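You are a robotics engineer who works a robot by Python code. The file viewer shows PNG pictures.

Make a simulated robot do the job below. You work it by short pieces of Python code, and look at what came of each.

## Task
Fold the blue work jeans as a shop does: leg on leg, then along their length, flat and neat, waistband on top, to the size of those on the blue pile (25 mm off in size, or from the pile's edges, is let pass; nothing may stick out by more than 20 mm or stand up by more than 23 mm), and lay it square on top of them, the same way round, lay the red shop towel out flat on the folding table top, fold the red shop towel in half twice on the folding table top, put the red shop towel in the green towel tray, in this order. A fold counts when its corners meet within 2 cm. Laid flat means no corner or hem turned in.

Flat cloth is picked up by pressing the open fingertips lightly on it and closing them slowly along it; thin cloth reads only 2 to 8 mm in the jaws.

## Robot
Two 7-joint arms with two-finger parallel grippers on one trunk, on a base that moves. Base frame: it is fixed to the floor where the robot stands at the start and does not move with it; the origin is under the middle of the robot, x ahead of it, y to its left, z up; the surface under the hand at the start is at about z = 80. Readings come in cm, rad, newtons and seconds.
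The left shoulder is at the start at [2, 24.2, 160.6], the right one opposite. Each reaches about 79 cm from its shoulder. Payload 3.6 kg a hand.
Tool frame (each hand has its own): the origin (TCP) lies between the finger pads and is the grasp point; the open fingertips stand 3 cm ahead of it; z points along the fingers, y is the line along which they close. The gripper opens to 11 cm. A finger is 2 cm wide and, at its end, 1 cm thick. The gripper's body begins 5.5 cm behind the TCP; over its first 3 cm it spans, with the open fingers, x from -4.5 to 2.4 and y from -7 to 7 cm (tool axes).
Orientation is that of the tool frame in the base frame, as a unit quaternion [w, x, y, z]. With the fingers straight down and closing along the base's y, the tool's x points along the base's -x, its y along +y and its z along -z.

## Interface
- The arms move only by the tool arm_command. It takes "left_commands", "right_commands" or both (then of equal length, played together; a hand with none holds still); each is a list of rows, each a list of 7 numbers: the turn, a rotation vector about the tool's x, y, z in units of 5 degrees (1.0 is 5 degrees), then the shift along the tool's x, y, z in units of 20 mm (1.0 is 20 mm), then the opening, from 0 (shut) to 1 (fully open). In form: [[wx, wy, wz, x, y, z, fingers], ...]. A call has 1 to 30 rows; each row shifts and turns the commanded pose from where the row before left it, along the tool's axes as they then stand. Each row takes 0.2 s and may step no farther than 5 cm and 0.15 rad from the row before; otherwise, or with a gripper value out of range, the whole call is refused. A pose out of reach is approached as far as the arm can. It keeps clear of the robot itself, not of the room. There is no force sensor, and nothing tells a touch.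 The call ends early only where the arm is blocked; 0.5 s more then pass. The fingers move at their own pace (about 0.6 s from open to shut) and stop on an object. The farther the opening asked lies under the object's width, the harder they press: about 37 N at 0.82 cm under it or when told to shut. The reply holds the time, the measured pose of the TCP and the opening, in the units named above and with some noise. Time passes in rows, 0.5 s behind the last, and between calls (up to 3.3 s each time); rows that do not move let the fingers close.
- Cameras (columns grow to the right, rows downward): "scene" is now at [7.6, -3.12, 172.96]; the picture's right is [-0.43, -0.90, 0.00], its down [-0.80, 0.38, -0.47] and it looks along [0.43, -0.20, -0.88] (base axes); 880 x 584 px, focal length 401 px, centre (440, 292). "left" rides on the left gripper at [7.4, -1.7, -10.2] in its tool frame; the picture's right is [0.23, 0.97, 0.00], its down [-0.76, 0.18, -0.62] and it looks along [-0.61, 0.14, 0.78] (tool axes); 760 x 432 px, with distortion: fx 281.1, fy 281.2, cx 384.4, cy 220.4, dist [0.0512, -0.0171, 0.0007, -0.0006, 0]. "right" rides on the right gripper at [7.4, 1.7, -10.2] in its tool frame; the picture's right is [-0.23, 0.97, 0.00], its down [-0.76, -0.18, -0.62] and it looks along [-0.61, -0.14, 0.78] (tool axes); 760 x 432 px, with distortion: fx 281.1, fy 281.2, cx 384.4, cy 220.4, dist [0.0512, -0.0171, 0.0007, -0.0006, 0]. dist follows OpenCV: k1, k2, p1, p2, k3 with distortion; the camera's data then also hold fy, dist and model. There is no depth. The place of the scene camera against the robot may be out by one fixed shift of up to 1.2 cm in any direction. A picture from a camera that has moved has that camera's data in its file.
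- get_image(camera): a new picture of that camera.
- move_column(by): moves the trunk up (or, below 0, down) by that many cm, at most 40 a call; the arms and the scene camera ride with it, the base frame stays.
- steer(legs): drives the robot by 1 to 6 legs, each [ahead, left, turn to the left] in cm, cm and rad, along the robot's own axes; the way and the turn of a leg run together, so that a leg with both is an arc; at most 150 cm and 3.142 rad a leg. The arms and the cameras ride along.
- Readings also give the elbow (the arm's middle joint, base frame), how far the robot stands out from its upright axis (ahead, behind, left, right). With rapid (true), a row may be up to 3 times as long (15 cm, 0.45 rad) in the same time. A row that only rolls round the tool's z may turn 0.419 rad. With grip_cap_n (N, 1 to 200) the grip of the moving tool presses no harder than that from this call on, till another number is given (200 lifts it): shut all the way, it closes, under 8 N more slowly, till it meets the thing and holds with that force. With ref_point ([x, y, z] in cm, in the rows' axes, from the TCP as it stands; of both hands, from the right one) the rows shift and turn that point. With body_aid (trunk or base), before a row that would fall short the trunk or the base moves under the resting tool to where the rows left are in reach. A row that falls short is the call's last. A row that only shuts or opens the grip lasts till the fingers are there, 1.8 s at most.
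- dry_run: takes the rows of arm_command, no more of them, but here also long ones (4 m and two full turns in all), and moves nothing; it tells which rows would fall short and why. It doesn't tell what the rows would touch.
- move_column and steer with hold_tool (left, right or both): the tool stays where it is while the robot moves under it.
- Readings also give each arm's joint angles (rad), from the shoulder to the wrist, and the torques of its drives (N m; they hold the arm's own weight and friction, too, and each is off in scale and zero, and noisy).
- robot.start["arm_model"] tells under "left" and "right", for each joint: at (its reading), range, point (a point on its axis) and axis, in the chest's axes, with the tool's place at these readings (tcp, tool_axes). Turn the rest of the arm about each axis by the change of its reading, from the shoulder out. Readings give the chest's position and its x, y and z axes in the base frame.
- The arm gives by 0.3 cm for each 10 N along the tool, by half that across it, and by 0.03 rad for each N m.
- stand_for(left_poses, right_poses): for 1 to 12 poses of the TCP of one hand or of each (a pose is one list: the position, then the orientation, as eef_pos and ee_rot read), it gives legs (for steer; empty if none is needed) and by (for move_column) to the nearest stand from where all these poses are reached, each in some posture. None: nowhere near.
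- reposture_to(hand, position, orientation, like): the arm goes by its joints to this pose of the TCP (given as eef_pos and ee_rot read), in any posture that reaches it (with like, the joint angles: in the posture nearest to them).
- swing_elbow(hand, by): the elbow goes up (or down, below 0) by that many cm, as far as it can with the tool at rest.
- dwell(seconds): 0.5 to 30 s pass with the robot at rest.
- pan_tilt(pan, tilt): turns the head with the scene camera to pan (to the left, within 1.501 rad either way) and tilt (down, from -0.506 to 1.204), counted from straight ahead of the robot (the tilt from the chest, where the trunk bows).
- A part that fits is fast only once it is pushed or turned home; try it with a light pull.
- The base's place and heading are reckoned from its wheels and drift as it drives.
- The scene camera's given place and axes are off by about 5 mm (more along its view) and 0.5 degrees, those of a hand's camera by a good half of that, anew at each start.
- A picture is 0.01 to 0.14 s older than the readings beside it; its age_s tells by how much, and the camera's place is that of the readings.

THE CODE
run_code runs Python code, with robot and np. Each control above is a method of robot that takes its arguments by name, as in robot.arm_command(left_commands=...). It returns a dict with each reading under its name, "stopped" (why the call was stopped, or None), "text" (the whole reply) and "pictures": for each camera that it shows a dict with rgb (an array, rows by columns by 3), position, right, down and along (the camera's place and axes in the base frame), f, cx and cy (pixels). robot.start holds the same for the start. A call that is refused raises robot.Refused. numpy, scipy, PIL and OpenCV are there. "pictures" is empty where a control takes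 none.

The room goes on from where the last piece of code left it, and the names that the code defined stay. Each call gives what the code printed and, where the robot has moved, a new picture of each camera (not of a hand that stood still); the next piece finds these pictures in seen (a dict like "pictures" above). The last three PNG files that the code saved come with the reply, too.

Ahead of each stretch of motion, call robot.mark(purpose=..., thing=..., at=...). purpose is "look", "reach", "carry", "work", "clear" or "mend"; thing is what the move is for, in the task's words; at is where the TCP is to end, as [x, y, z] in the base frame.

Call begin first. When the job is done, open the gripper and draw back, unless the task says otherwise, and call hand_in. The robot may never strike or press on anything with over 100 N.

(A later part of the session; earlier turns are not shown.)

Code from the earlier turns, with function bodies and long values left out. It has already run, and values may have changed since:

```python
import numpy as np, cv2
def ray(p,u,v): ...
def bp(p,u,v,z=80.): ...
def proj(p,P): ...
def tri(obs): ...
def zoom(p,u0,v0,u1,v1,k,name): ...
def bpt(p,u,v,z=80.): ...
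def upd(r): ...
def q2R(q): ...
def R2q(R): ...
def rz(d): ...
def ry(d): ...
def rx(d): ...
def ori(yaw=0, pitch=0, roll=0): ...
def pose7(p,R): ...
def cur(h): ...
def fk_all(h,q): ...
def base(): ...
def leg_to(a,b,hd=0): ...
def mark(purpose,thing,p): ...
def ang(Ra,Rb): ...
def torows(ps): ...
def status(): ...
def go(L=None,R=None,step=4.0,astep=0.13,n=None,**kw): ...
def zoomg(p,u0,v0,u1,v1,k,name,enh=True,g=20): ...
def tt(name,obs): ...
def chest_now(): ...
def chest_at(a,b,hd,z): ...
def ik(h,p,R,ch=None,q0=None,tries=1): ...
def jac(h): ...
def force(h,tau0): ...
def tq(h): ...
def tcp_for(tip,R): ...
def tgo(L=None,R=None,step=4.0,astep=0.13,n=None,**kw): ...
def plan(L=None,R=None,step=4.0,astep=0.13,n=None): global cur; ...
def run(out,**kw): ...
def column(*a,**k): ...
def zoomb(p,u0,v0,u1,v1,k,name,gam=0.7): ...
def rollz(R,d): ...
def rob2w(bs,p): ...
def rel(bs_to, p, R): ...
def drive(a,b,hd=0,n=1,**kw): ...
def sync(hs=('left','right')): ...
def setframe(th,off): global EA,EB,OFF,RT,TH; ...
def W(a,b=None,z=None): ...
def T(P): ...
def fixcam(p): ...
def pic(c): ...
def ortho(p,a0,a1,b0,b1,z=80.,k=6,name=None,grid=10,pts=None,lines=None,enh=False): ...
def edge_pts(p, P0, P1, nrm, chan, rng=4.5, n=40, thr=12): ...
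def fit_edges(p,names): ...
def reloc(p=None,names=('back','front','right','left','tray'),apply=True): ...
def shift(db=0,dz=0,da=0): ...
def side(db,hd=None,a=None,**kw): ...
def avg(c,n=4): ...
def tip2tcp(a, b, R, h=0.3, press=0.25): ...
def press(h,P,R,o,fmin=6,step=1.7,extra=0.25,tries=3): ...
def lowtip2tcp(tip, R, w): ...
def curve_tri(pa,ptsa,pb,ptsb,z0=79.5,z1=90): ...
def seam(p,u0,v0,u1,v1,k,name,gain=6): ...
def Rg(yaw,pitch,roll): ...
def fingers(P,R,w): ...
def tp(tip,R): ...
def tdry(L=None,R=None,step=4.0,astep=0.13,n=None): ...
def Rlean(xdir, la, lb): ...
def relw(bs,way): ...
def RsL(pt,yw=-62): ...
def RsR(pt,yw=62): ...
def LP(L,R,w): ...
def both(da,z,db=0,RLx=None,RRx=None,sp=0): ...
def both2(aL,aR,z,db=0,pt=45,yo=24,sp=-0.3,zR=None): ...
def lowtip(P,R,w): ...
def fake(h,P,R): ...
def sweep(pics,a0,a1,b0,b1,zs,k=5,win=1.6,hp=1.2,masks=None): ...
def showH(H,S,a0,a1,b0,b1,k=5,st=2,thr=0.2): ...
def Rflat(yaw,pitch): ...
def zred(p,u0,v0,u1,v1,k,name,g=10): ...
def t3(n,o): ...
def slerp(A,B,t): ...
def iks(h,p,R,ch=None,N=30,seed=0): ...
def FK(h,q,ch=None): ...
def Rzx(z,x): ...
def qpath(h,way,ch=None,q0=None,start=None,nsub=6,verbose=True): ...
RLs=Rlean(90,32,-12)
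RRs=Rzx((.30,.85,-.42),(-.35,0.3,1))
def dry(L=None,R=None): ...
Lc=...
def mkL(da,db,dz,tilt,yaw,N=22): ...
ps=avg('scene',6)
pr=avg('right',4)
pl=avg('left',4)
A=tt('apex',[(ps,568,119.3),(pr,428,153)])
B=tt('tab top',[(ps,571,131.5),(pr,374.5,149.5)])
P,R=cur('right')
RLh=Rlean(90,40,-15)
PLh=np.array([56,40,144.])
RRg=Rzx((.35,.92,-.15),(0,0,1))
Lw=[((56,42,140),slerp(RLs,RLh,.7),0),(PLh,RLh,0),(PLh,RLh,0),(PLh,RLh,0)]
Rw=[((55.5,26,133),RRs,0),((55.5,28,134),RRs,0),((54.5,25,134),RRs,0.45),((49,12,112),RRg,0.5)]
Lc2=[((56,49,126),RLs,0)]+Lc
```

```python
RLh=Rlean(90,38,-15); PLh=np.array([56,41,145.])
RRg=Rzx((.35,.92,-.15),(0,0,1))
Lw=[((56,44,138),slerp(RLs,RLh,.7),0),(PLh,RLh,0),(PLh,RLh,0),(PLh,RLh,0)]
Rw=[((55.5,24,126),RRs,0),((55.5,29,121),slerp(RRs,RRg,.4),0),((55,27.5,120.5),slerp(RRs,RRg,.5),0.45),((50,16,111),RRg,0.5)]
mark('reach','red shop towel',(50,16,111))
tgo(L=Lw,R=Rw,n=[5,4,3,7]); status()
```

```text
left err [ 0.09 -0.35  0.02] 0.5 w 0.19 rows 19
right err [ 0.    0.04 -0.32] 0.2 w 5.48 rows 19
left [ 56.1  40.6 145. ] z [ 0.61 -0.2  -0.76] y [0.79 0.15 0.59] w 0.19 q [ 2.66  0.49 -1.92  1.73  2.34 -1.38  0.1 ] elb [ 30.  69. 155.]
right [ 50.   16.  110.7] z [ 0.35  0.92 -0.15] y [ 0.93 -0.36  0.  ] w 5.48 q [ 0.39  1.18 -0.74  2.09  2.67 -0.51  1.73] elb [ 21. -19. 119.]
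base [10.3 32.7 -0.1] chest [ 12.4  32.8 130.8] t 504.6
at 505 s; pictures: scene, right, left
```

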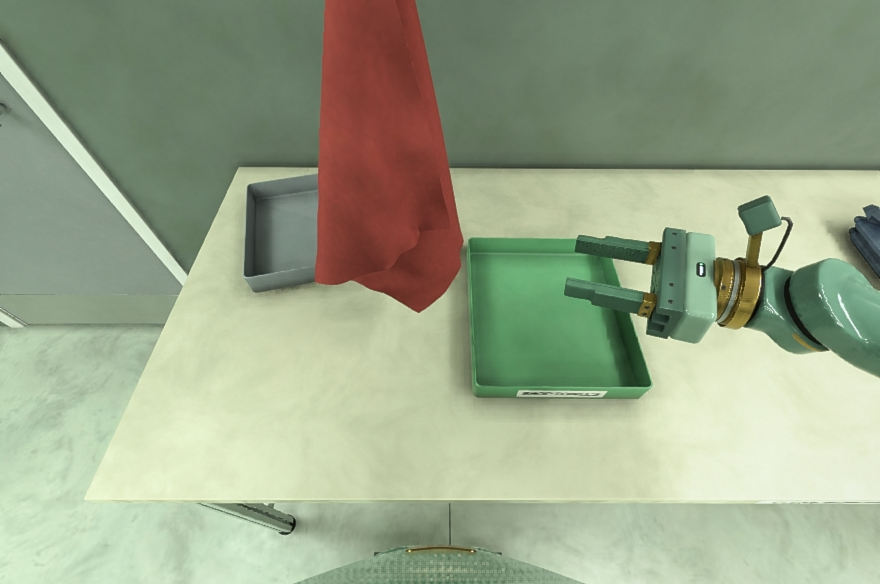

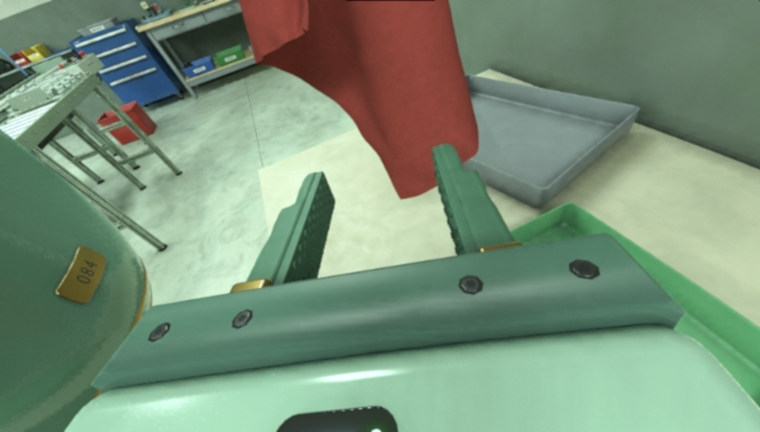

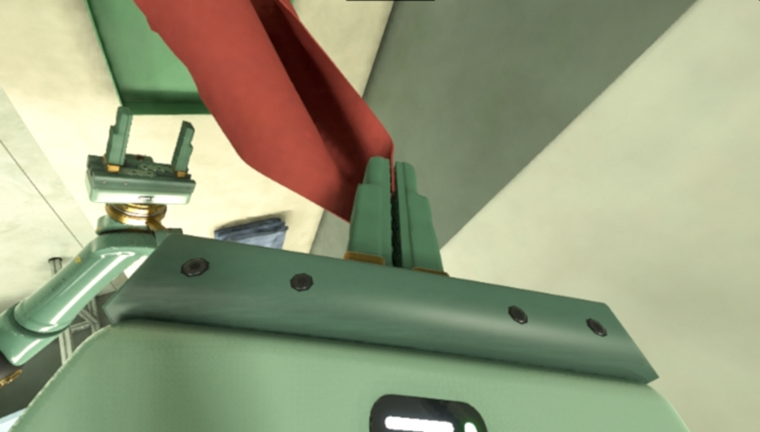

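```python
ps=avg('scene',6); pr=avg('right',4); pl=avg('left',4)
zred(ps,300,130,480,325,5,'/tmp/a.png'); zred(pr,220,0,500,210,4,'/tmp/b.png',g=20); zred(pl,120,0,420,230,4,'/tmp/c.png',g=20)
```

```text
at 508 s; pictures: a.png, b.png, c.png
```

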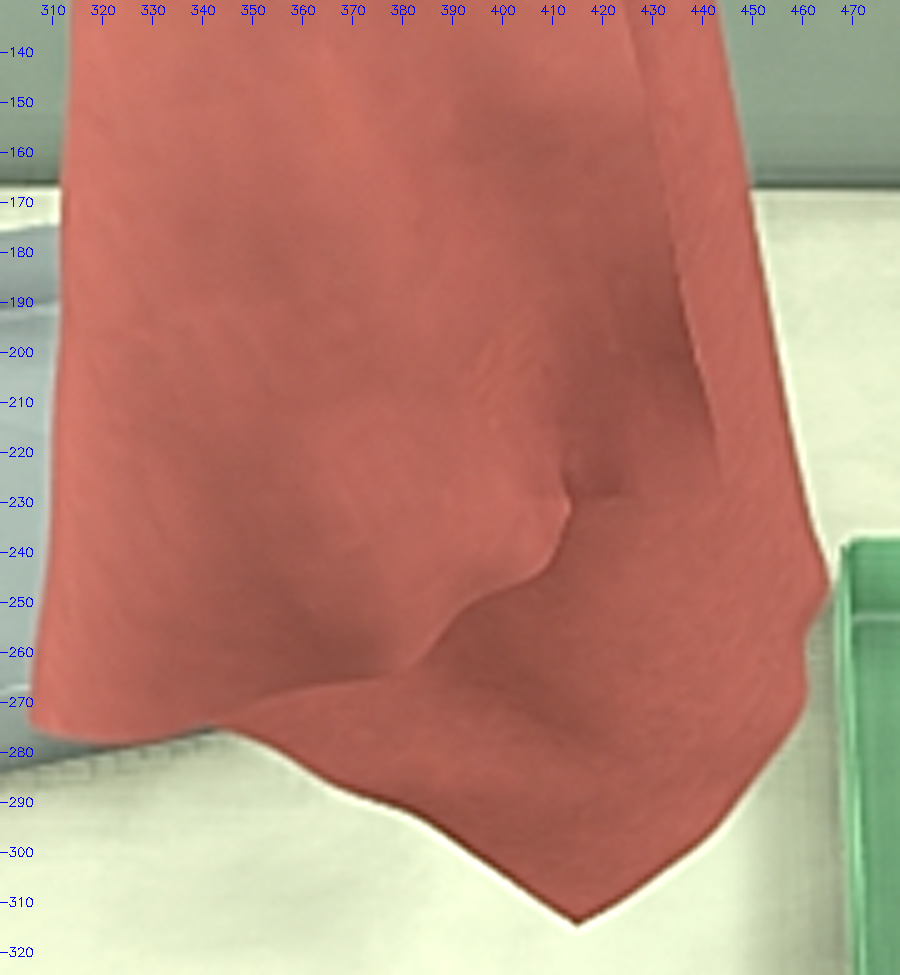

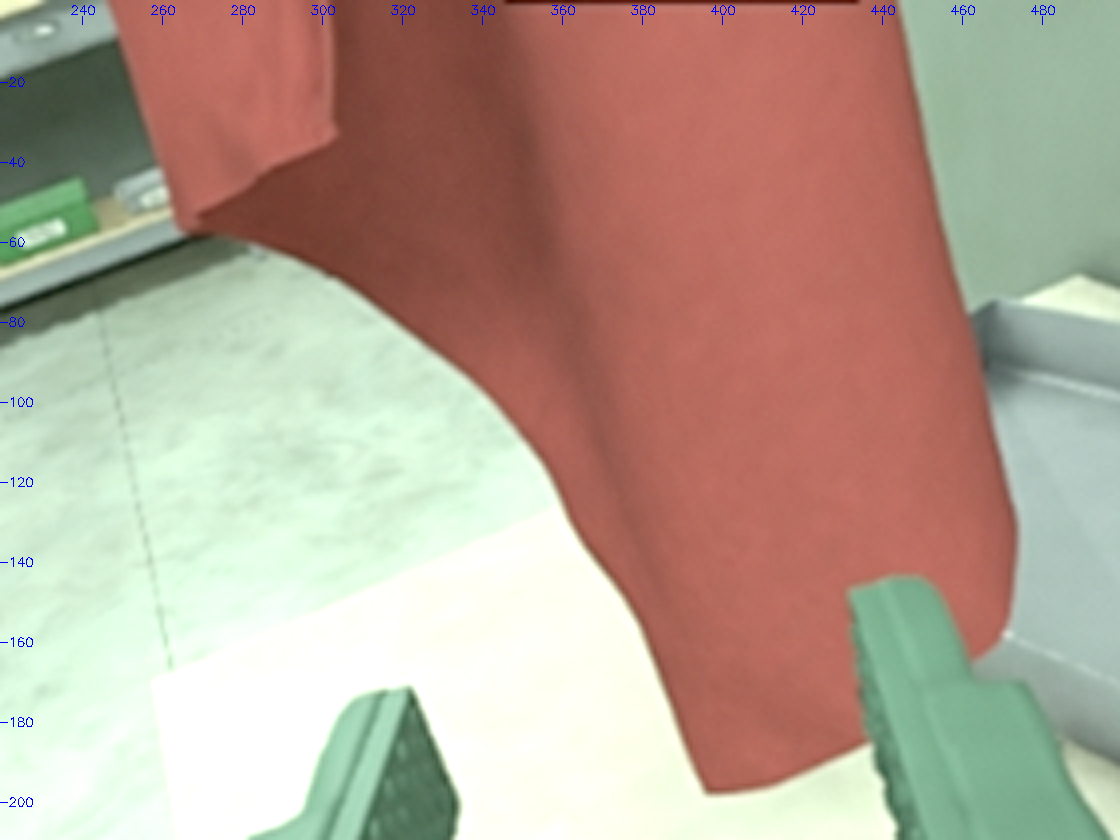

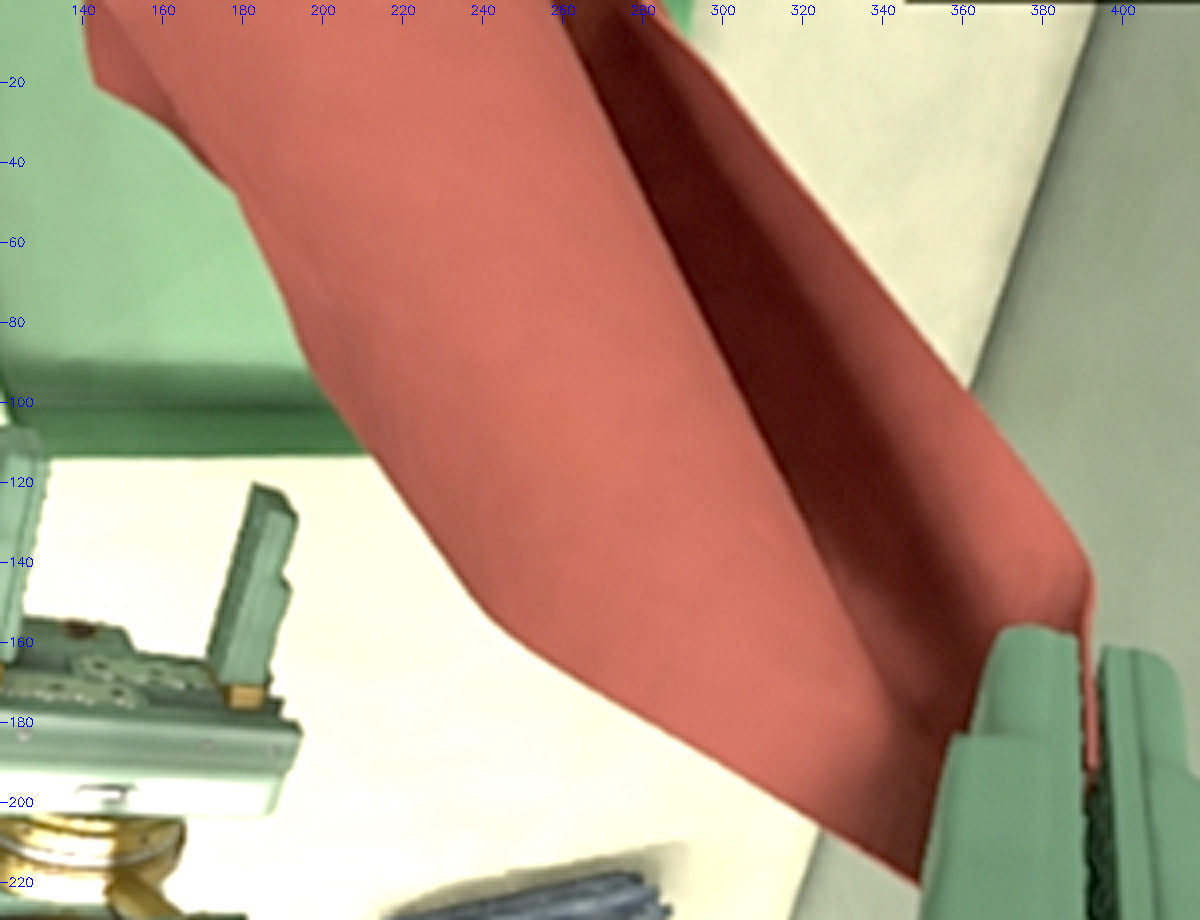

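```python
ps=avg('scene',4); pr=avg('right',4); pl=avg('left',4)
zred(ps,350,170,460,290,9,'/tmp/a.png'); zred(pr,230,0,340,80,9,'/tmp/b.png'); zred(pl,120,0,230,110,8,'/tmp/c.png')
tt('C1',[(ps,413,231),(pr,304,33)]); tt('C1',[(ps,413,231),(pr,304,33),(pl,143,21)]); tt('C4',[(ps,415,314),(pr,396,197)])
```

```text
C1 [ 51.7  35.7 114.2] [(-0.0, -0.1), (-0.0, 0.2)]
C1 [ 51.4  34.4 114.9] [(12.4, -2.7), (-4.6, -5.8), (-6.1, -18.2)]
C4 [56.  36.9 91.8] [(-0.1, -0.4), (-0.2, 0.4)]
at 508 s; pictures: a.png, b.png, c.png
```

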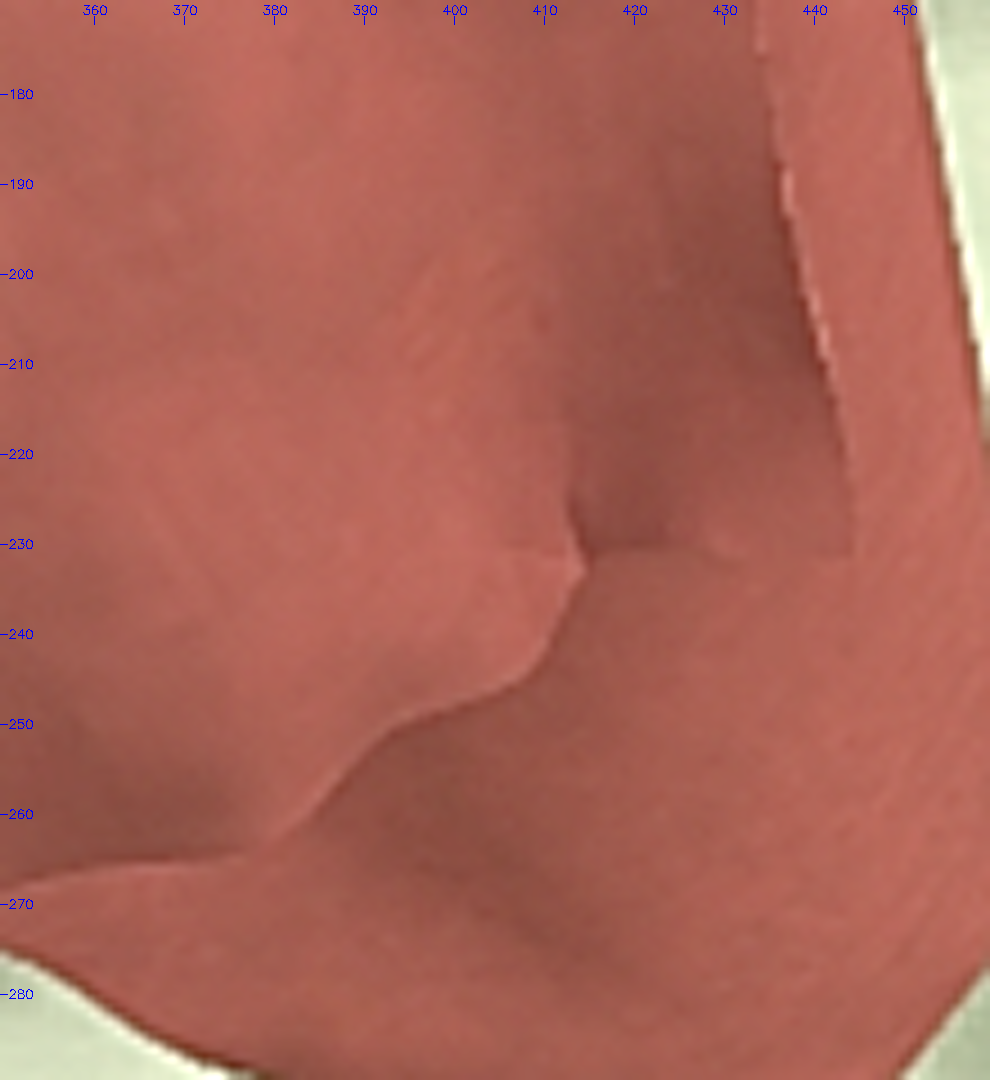

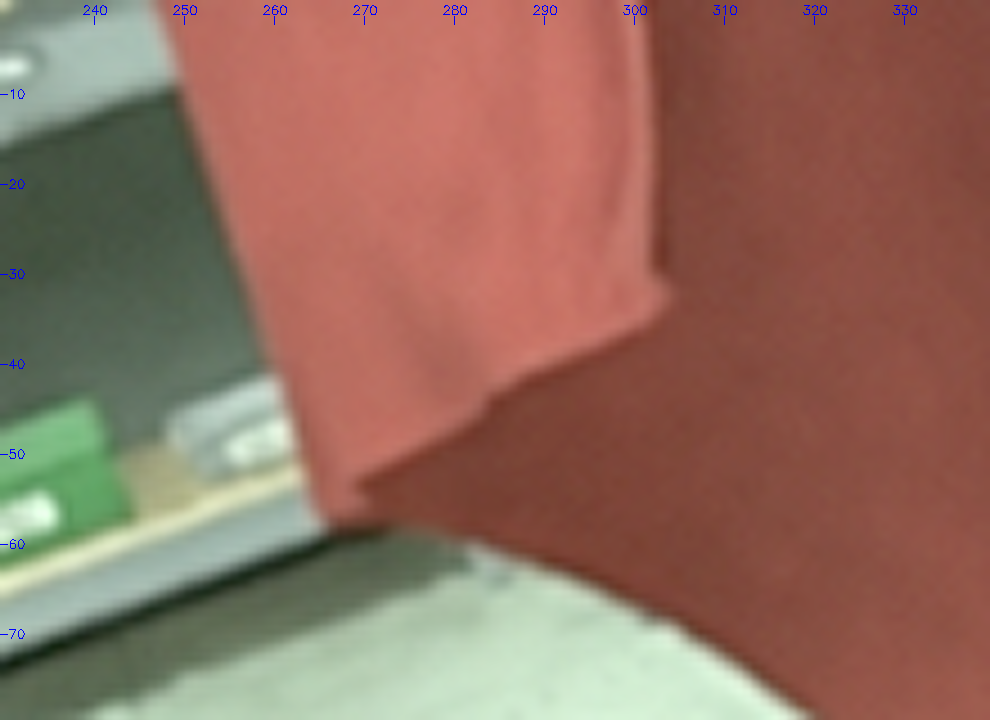

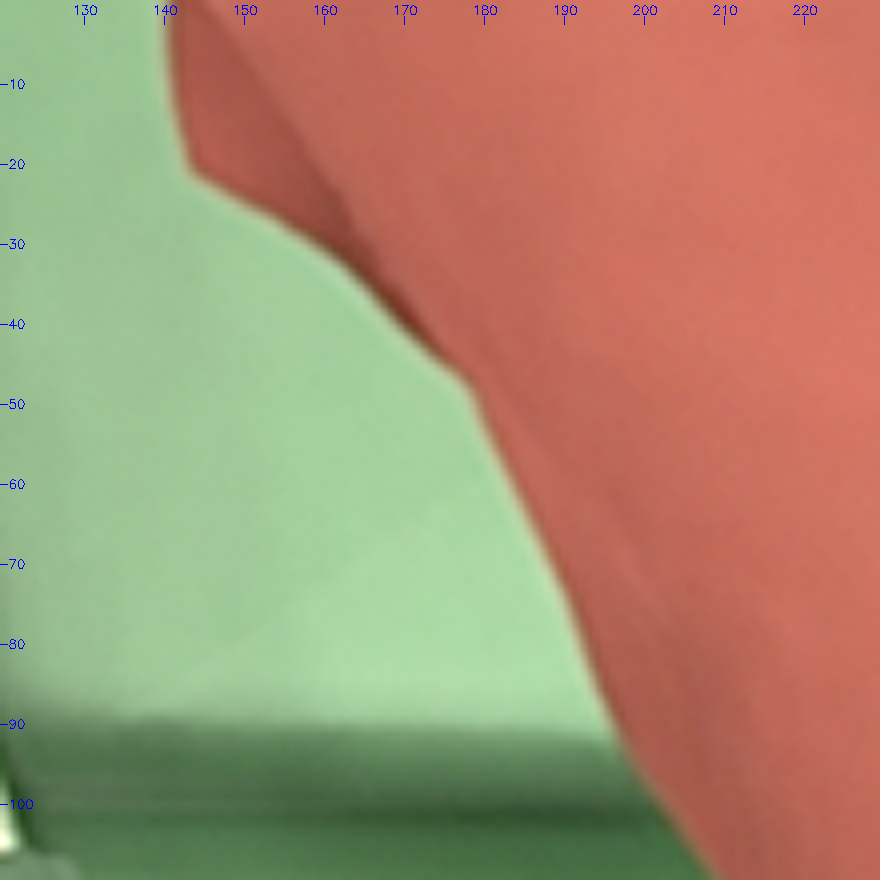

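```python
C1=tt('C1 3cam',[(ps,444,231),(pr,304,33),(pl,143.5,21)]); tt('C1 s+r',[(ps,444,231),(pr,304,33)]); tt('C1 s+l',[(ps,444,231),(pl,143.5,21)]); tt('C1 r+l',[(pr,304,33),(pl,143.5,21)])
tt('kink',[(ps,414,232),(pr,283,44)]); tt('kink2',[(ps,378,264),(pr,269,54)]);tt('left fold',[(ps,306,274),(pr,266,58)])
tt('hem up',[(ps,436.5,188),(pl,161,31)])
tt('far fold',[(ps,465,246),(pr,473,133)])
```

```text
C1 3cam [ 51.5  32.7 114.6] [(-1.7, -1.1), (1.7, 1.8), (-1.6, 1.7)]
C1 s+r [ 51.3  32.5 114.7] [(-0.0, -0.8), (-0.4, 1.2)]
C1 s+l [ 51.7  32.6 114.2] [(-0.6, 0.4), (0.7, 0.9)]
C1 r+l [ 51.5  32.9 114.7] [(1.1, -0.6), (-1.3, -0.3)]
kink [ 50.2  35.5 114.6] [(0.7, 7.0), (2.6, -9.1)]
kink2 [ 48.3  39.2 113. ] [(-0.1, -0.4), (-0.1, 0.5)]
left fold [ 48.   46.8 111.3] [(0.4, 2.0), (0.6, -1.8)]
hem up [ 52.5  33.7 118.8] [(-4.4, 3.3), (4.5, 7.0)]
far fold [ 62.9  29.3 101.5] [(0.0, -8.6), (-7.6, 10.6)]
at 508 s; pictures: none, as the robot has not moved
```

```python
RG=Rzx((0.03,.82,.57),(0,-.57,.82)); PG=C1+0.2*RG[:,2]+np.array([0.1,0,0])
pre=PG-7*RG[:,2]
RRs=Rzx((.30,.72,-.62),(-.3,0.65,.7)); RRf=Rzx((.5,.62,-.6),(-.6,0.7,.35)); 
RRe=rollz(ori(50,45),90); RRe=RRe if RRe[0,0]<0 else rollz(ori(50,45),-90)
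print(RRe.round(2))
Rw=[(pre,RG,.36),(PG,RG,.36),((53,25,119),slerp(RG,RRs,.5),0),((55,16,126),RRs,0)]
Rc=[((66,16,122),slerp(RRs,RRf,.5),0),((75,16,116),RRf,0),((65,16,107),RRf,0),((55,16,98),slerp(RRf,RRe,.4),0),((46,16,90),slerp(RRf,RRe,.8),0),((36,16,83),RRe,0)]
print(dry(R=Rw+Rc)['text']); qpath('right',Rw+Rc)
```

```text
[[-0.77  0.45  0.45]
 [ 0.64  0.54  0.54]
 [-0.    0.71 -0.71]]
every row is in reach
[ 51.  27. 111.] 0.0 [ 0.24  0.16 -0.28  1.51  2.83 -1.53  1.92]
[ 52.  33. 115.] 0.0 [ 0.28  0.06 -0.34  1.59  2.66 -1.34  1.92]
[ 53  25 119] 0.0 [ 0.49  0.55 -0.36  1.97  2.19 -1.18  2.38]
[ 55  16 126] 0.0 [ 1.03  0.9  -0.54  2.05  2.13 -1.57  2.84]
[ 66  16 122] 0.0 [ 1.05  0.66 -0.57  1.68  1.88 -1.58  2.41]
[ 75  16 116] 0.0 [ 1.05  0.46 -0.55  1.29  1.64 -1.41  1.87]
[ 65  16 107] 0.0 [ 0.63  0.62 -0.5   1.74  1.49 -1.25  1.94]
[55 16 98] 0.0 [ 0.25  0.71 -0.48  1.98  1.27 -1.07  1.78]
[46 16 90] 0.0 [-0.07  0.74 -0.49  2.06  1.01 -0.87  1.57]
[36 16 83] 0.0 [-0.38  0.72 -0.5   2.03  0.74 -0.59  1.38]
at 508 s; pictures: scene
```

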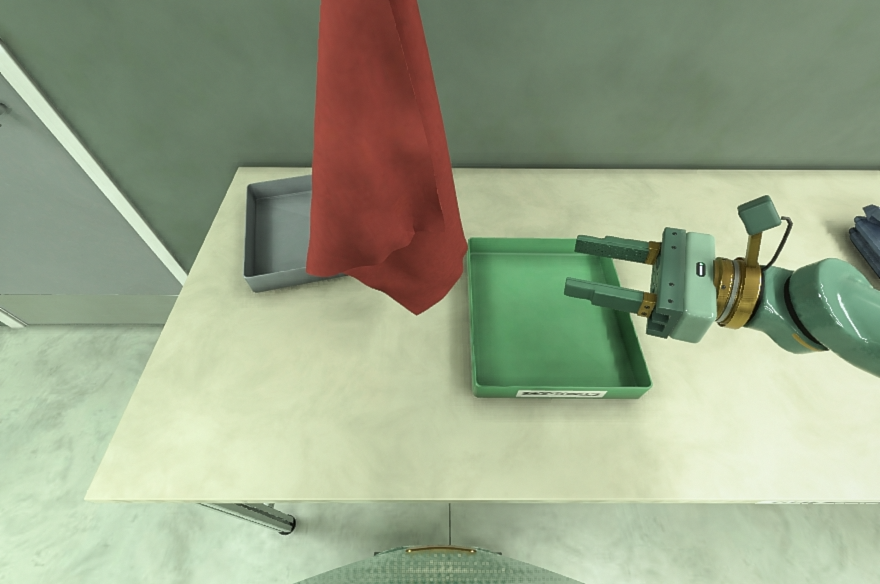

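```python
mark('reach','red shop towel',PG)
pre=PG-5.5*RG[:,2]
tgo(R=[(pre,RG,.38)],step=3,astep=.11); status()
ps=avg('scene',4); pr=avg('right',4); pl=avg('left',4)
def mk(p,X): return proj(p,W(np.array(X,float))).round(1)
print(mk(ps,C1),mk(pr,C1),mk(pl,C1))
zred(ps,370,170,520,300,7,'/tmp/a.png'); zred(pr,280,20,480,220,5,'/tmp/b.png'); zred(pl,90,0,230,130,7,'/tmp/c.png')
```

```text
right err [ 0.17 -0.11 -0.18] 0.4 w 4.21 rows 8
left [ 56.1  40.6 145. ] z [ 0.61 -0.2  -0.76] y [0.79 0.15 0.59] w 0.19 q [ 2.66  0.49 -1.92  1.73  2.33 -1.38  0.1 ] elb [ 30.  69. 155.]
right [ 51.6  28.2 111.4] z [0.02 0.82 0.57] y [ 1.   -0.02 -0.01] w 4.21 q [ 0.27  0.19 -0.36  1.51  2.86 -1.45  1.85] elb [ 23.   4. 101.]
base [10.3 32.7 -0.1] chest [ 12.3  32.9 130.9] t 510.4
[442.1 230.4] [379.3 157.2] [142.   23.2]
at 511 s; pictures: scene, right, a.png, b.png, c.png
```

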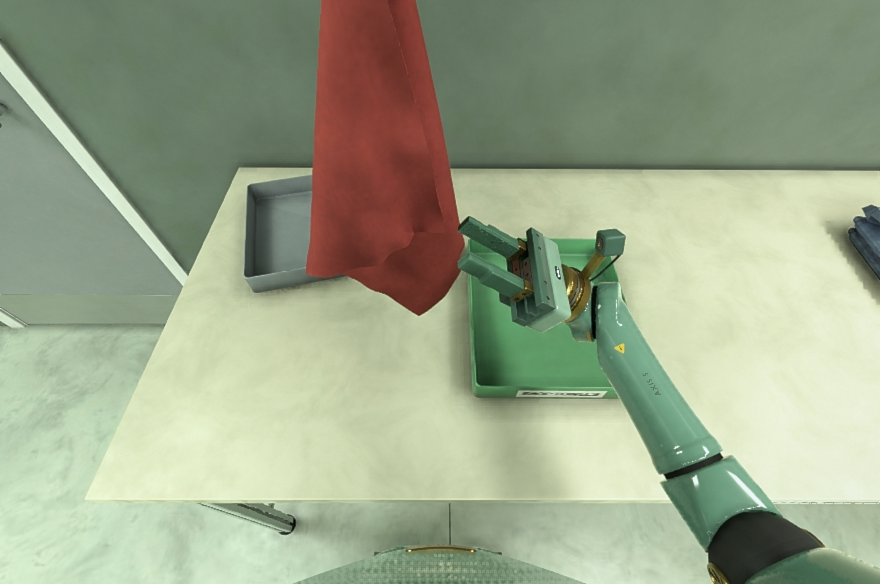

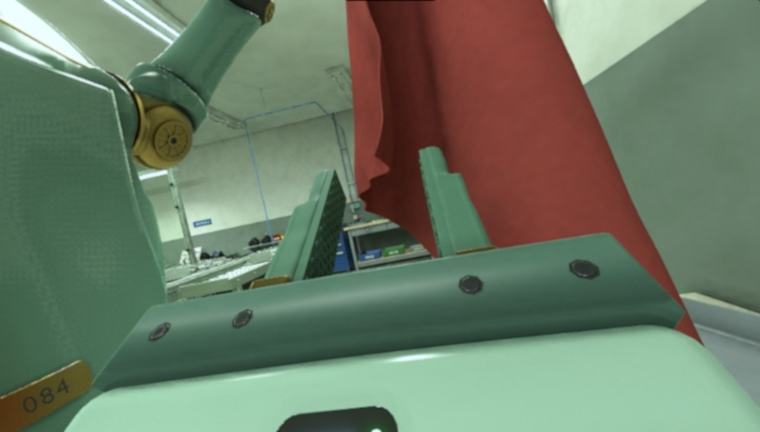

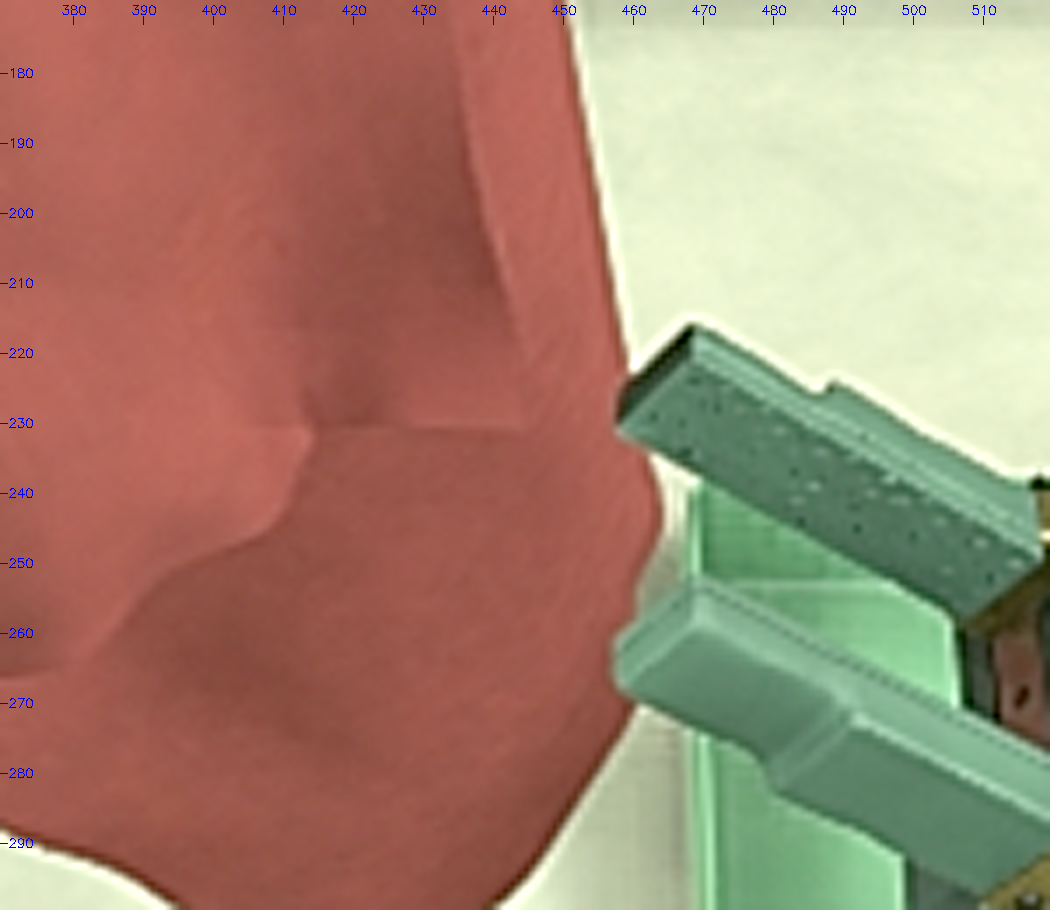

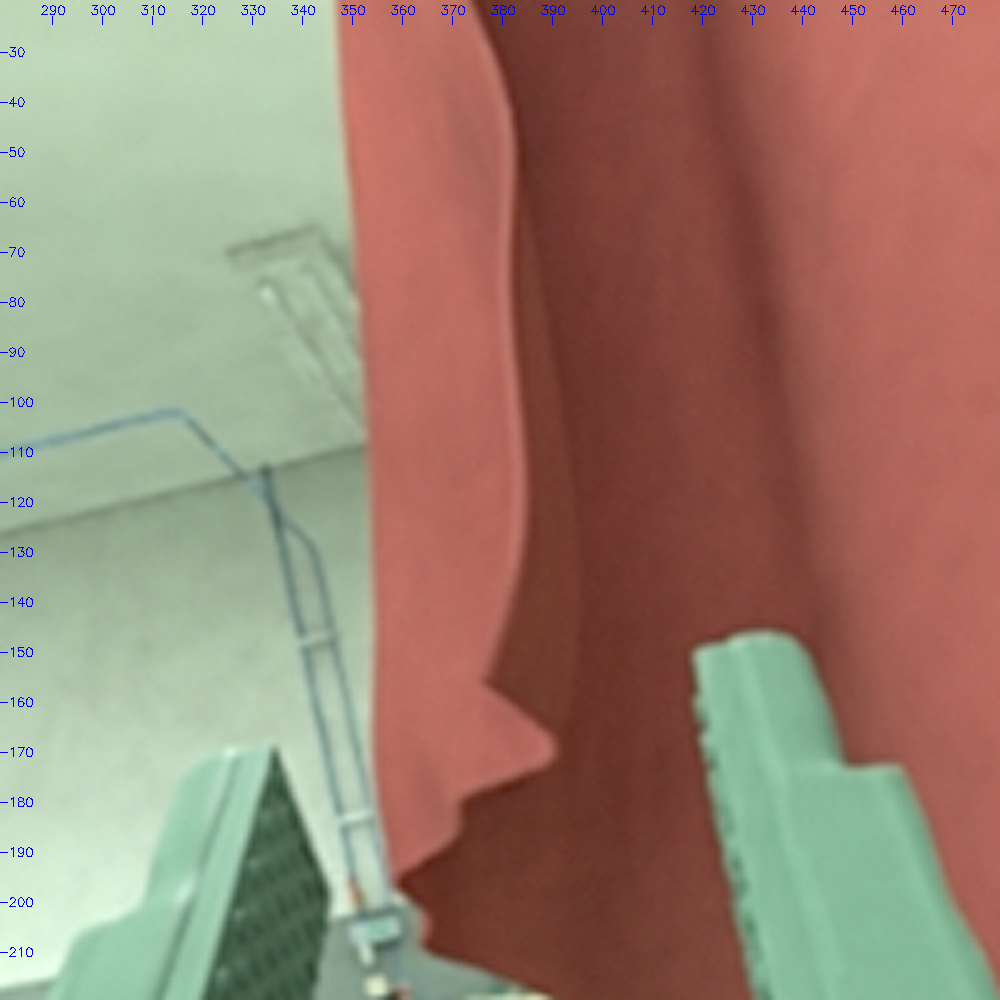

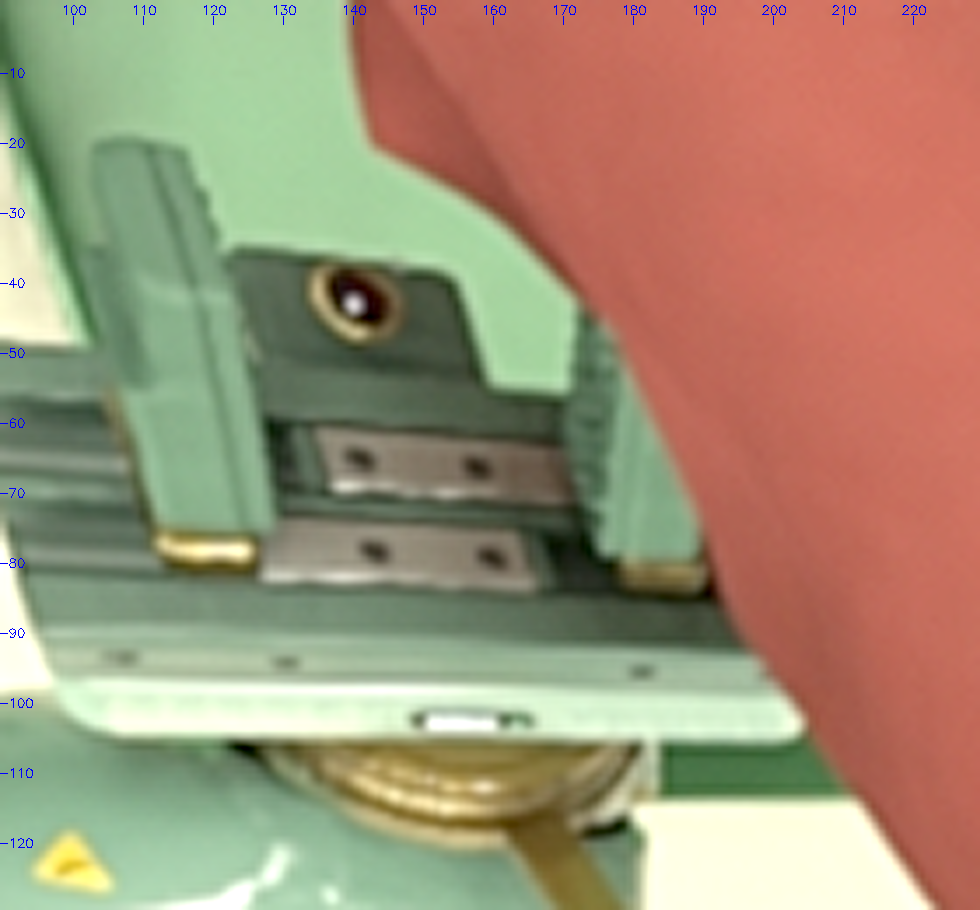

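```python
C1=tt('C1',[(ps,444.5,231),(pr,376,156),(pl,142.5,20.5)]); K=tt('kink',[(ps,414.5,231.5),(pr,391,169)])
P,R=cur('right'); print((R.T@(C1-P)).round(2),(R.T@(K-P)).round(2))
PG=C1+0.1*RG[:,2]+np.array([0.2,0,0])
tgo(R=[(PG,RG,.36),(PG,RG,0),(PG,RG,0)],n=[4,3,1]); status()
ps=avg('scene',4); pr=avg('right',4); pl=avg('left',4)
zred(ps,370,170,520,300,7,'/tmp/a.png'); zred(pr,280,40,480,240,5,'/tmp/b.png')
```

```text
C1 [ 51.4  32.7 114.6] [(-2.0, -0.2), (2.5, 1.5), (-1.0, 3.1)]
kink [ 51.8  35.6 114.1] [(-0.0, -0.3), (-0.2, 0.3)]
[ 0.07 -0.29  5.44] [-2.    0.06  7.56]
right err [-0.03 -0.23 -0.27] 0.1 w 0.19 rows 8
left [ 56.1  40.6 145. ] z [ 0.61 -0.2  -0.76] y [0.79 0.15 0.59] w 0.19 q [ 2.66  0.49 -1.92  1.73  2.33 -1.38  0.1 ] elb [ 30.  69. 155.]
right [ 51.6  32.5 114.4] z [0.03 0.82 0.57] y [ 1.   -0.03 -0.02] w 0.19 q [ 0.27  0.04 -0.31  1.57  2.66 -1.39  1.94] elb [ 24.   8. 101.]
base [10.3 32.7 -0.1] chest [ 12.3  32.9 130.9] t 513.2
at 513 s; pictures: scene, right, a.png, b.png
```

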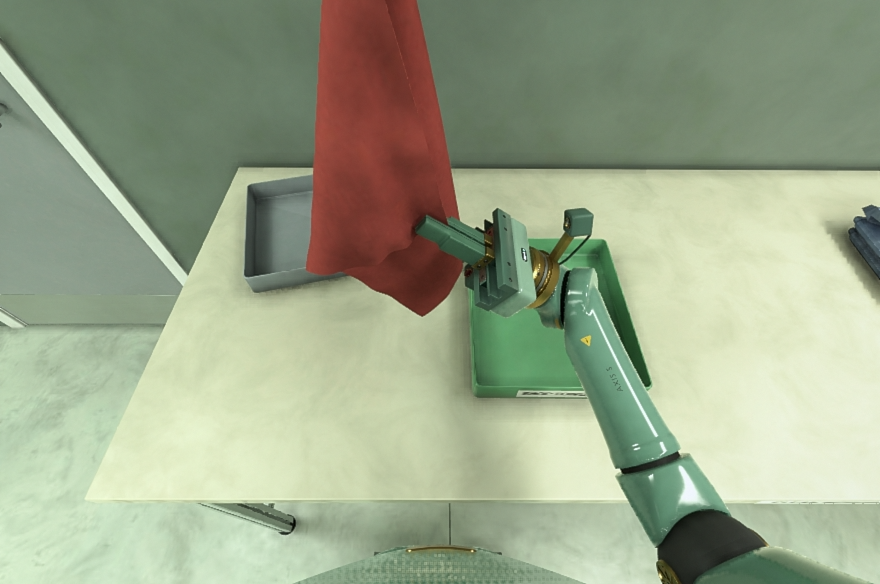

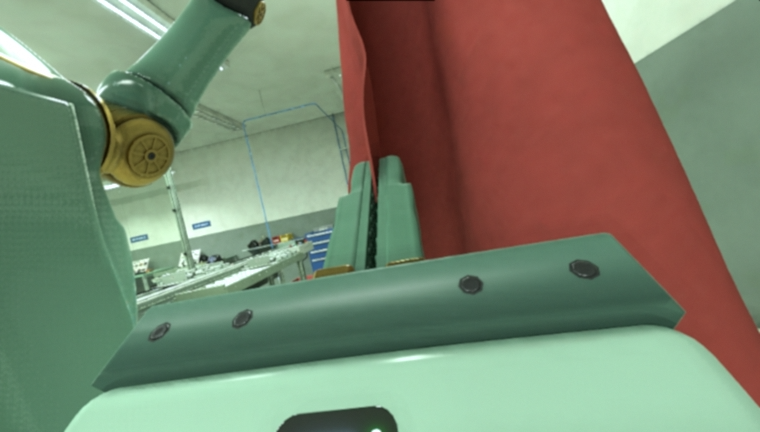

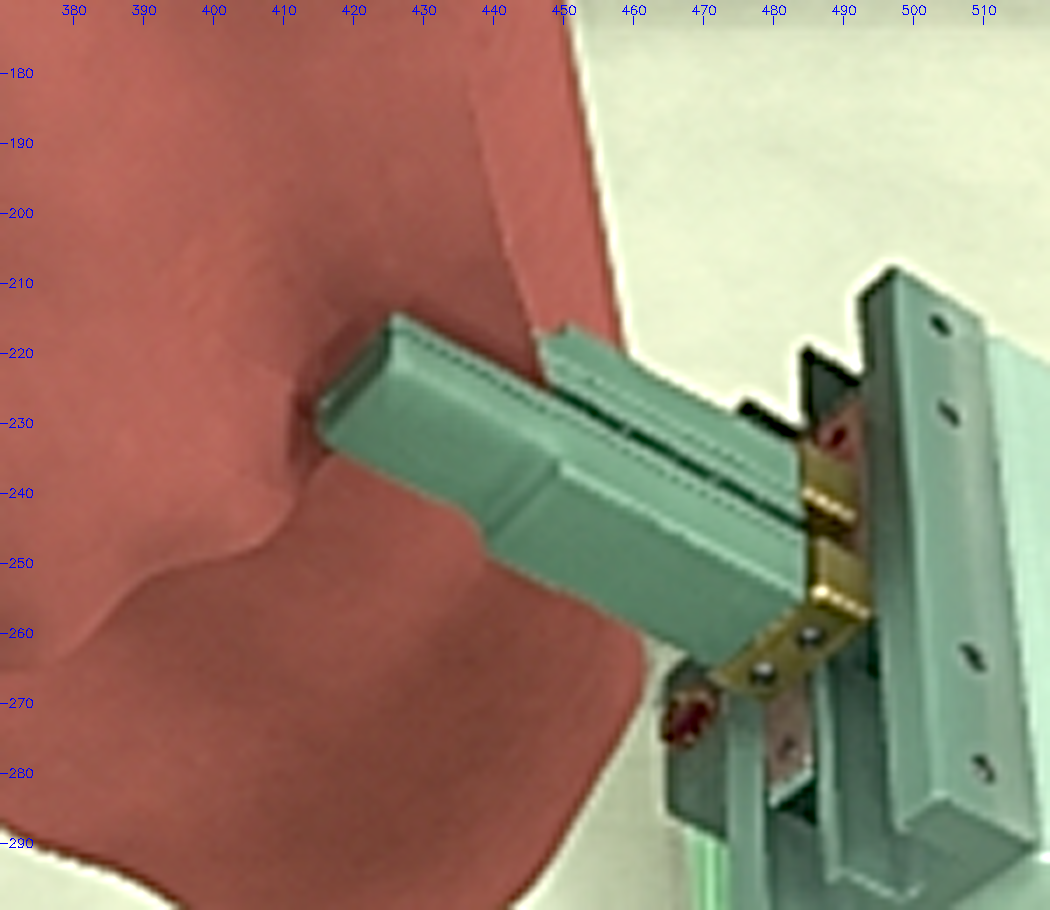

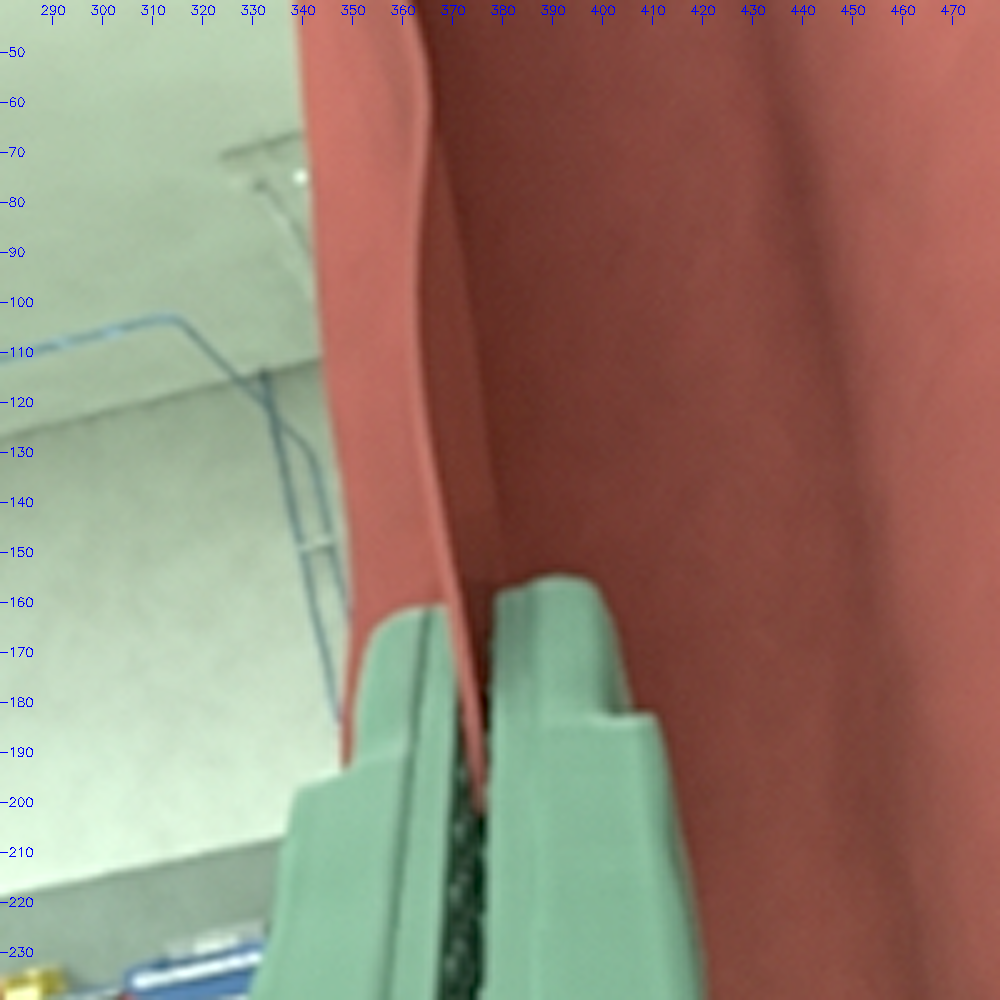

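```python
RLs=Rlean(90,35,-10); PLs=np.array([57,49,128.5]); PRs=np.array([56.5,16.5,128.5])
RRs=Rzx((.36,.72,-.58),(-.35,0.65,.65))
Lw=[((56,43,143),slerp(RLh,RLs,.3),0),((56.5,46.5,136),slerp(RLh,RLs,.7),0),(PLs,RLs,0)]
Rw=[((53,27,123),slerp(RG,RRs,.35),0),((55,20.5,128),slerp(RG,RRs,.75),0),(PRs,RRs,0)]
mark('work','red shop towel',PRs)
tgo(L=Lw,R=Rw,step=3,astep=.12); status()
```

```text
left err [-0.04 -0.17 -0.05] 0.2 w 0.19 rows 13
right err [-0.07  0.06 -0.05] 0.3 w 0.19 rows 13
left [ 57.   48.8 128.4] z [ 0.58 -0.14 -0.81] y [0.82 0.1  0.57] w 0.19 q [ 2.46  0.75 -2.1   2.11  1.87 -1.2   0.18] elb [ 32.  76. 148.]
right [ 56.4  16.6 128.4] z [ 0.37  0.73 -0.58] y [ 0.86 -0.03  0.5 ] w 0.19 q [ 1.09  0.86 -0.54  2.03  2.07 -1.55  2.81] elb [ 34. -14. 122.]
base [10.3 32.7 -0.1] chest [ 12.3  32.8 131. ] t 517.1
at 517 s; pictures: scene, right, left
```

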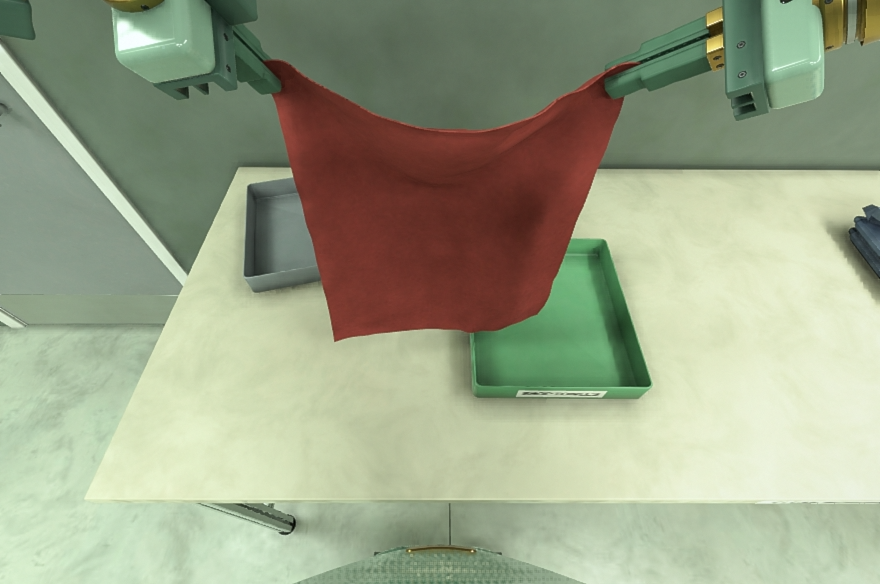

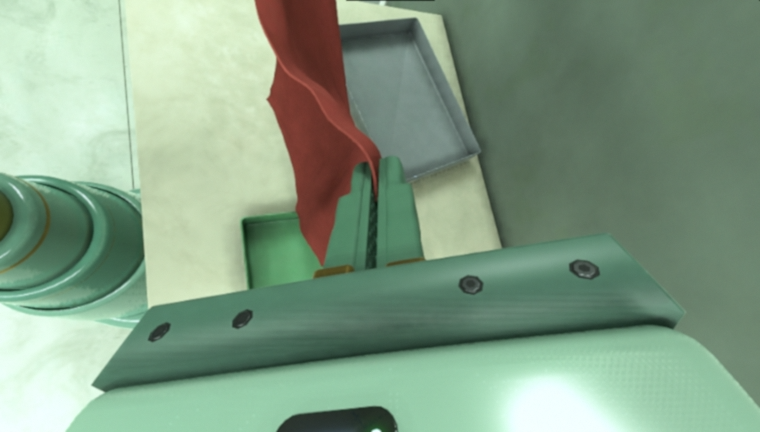

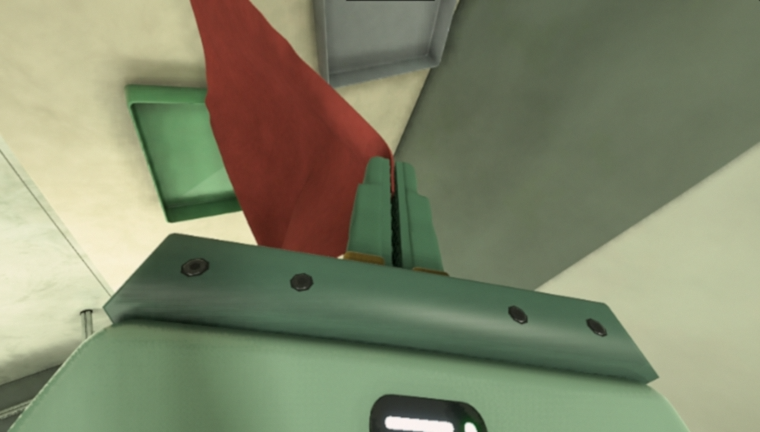

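```python
ps=avg('scene',4); pr=avg('right',4); pl=avg('left',4)
zred(ps,240,40,660,360,2,'/tmp/a.png',g=20); zred(pr,230,0,430,290,4,'/tmp/b.png',g=10)
print(tt('C3',[(ps,335,341),(pr,267,99)]))
```

```text
C3 [54.5 50.3 85.8] [(0.1, 0.1), (0.1, -0.1)]
[54.46342252 50.30904886 85.79202821]
at 519 s; pictures: a.png, b.png
```

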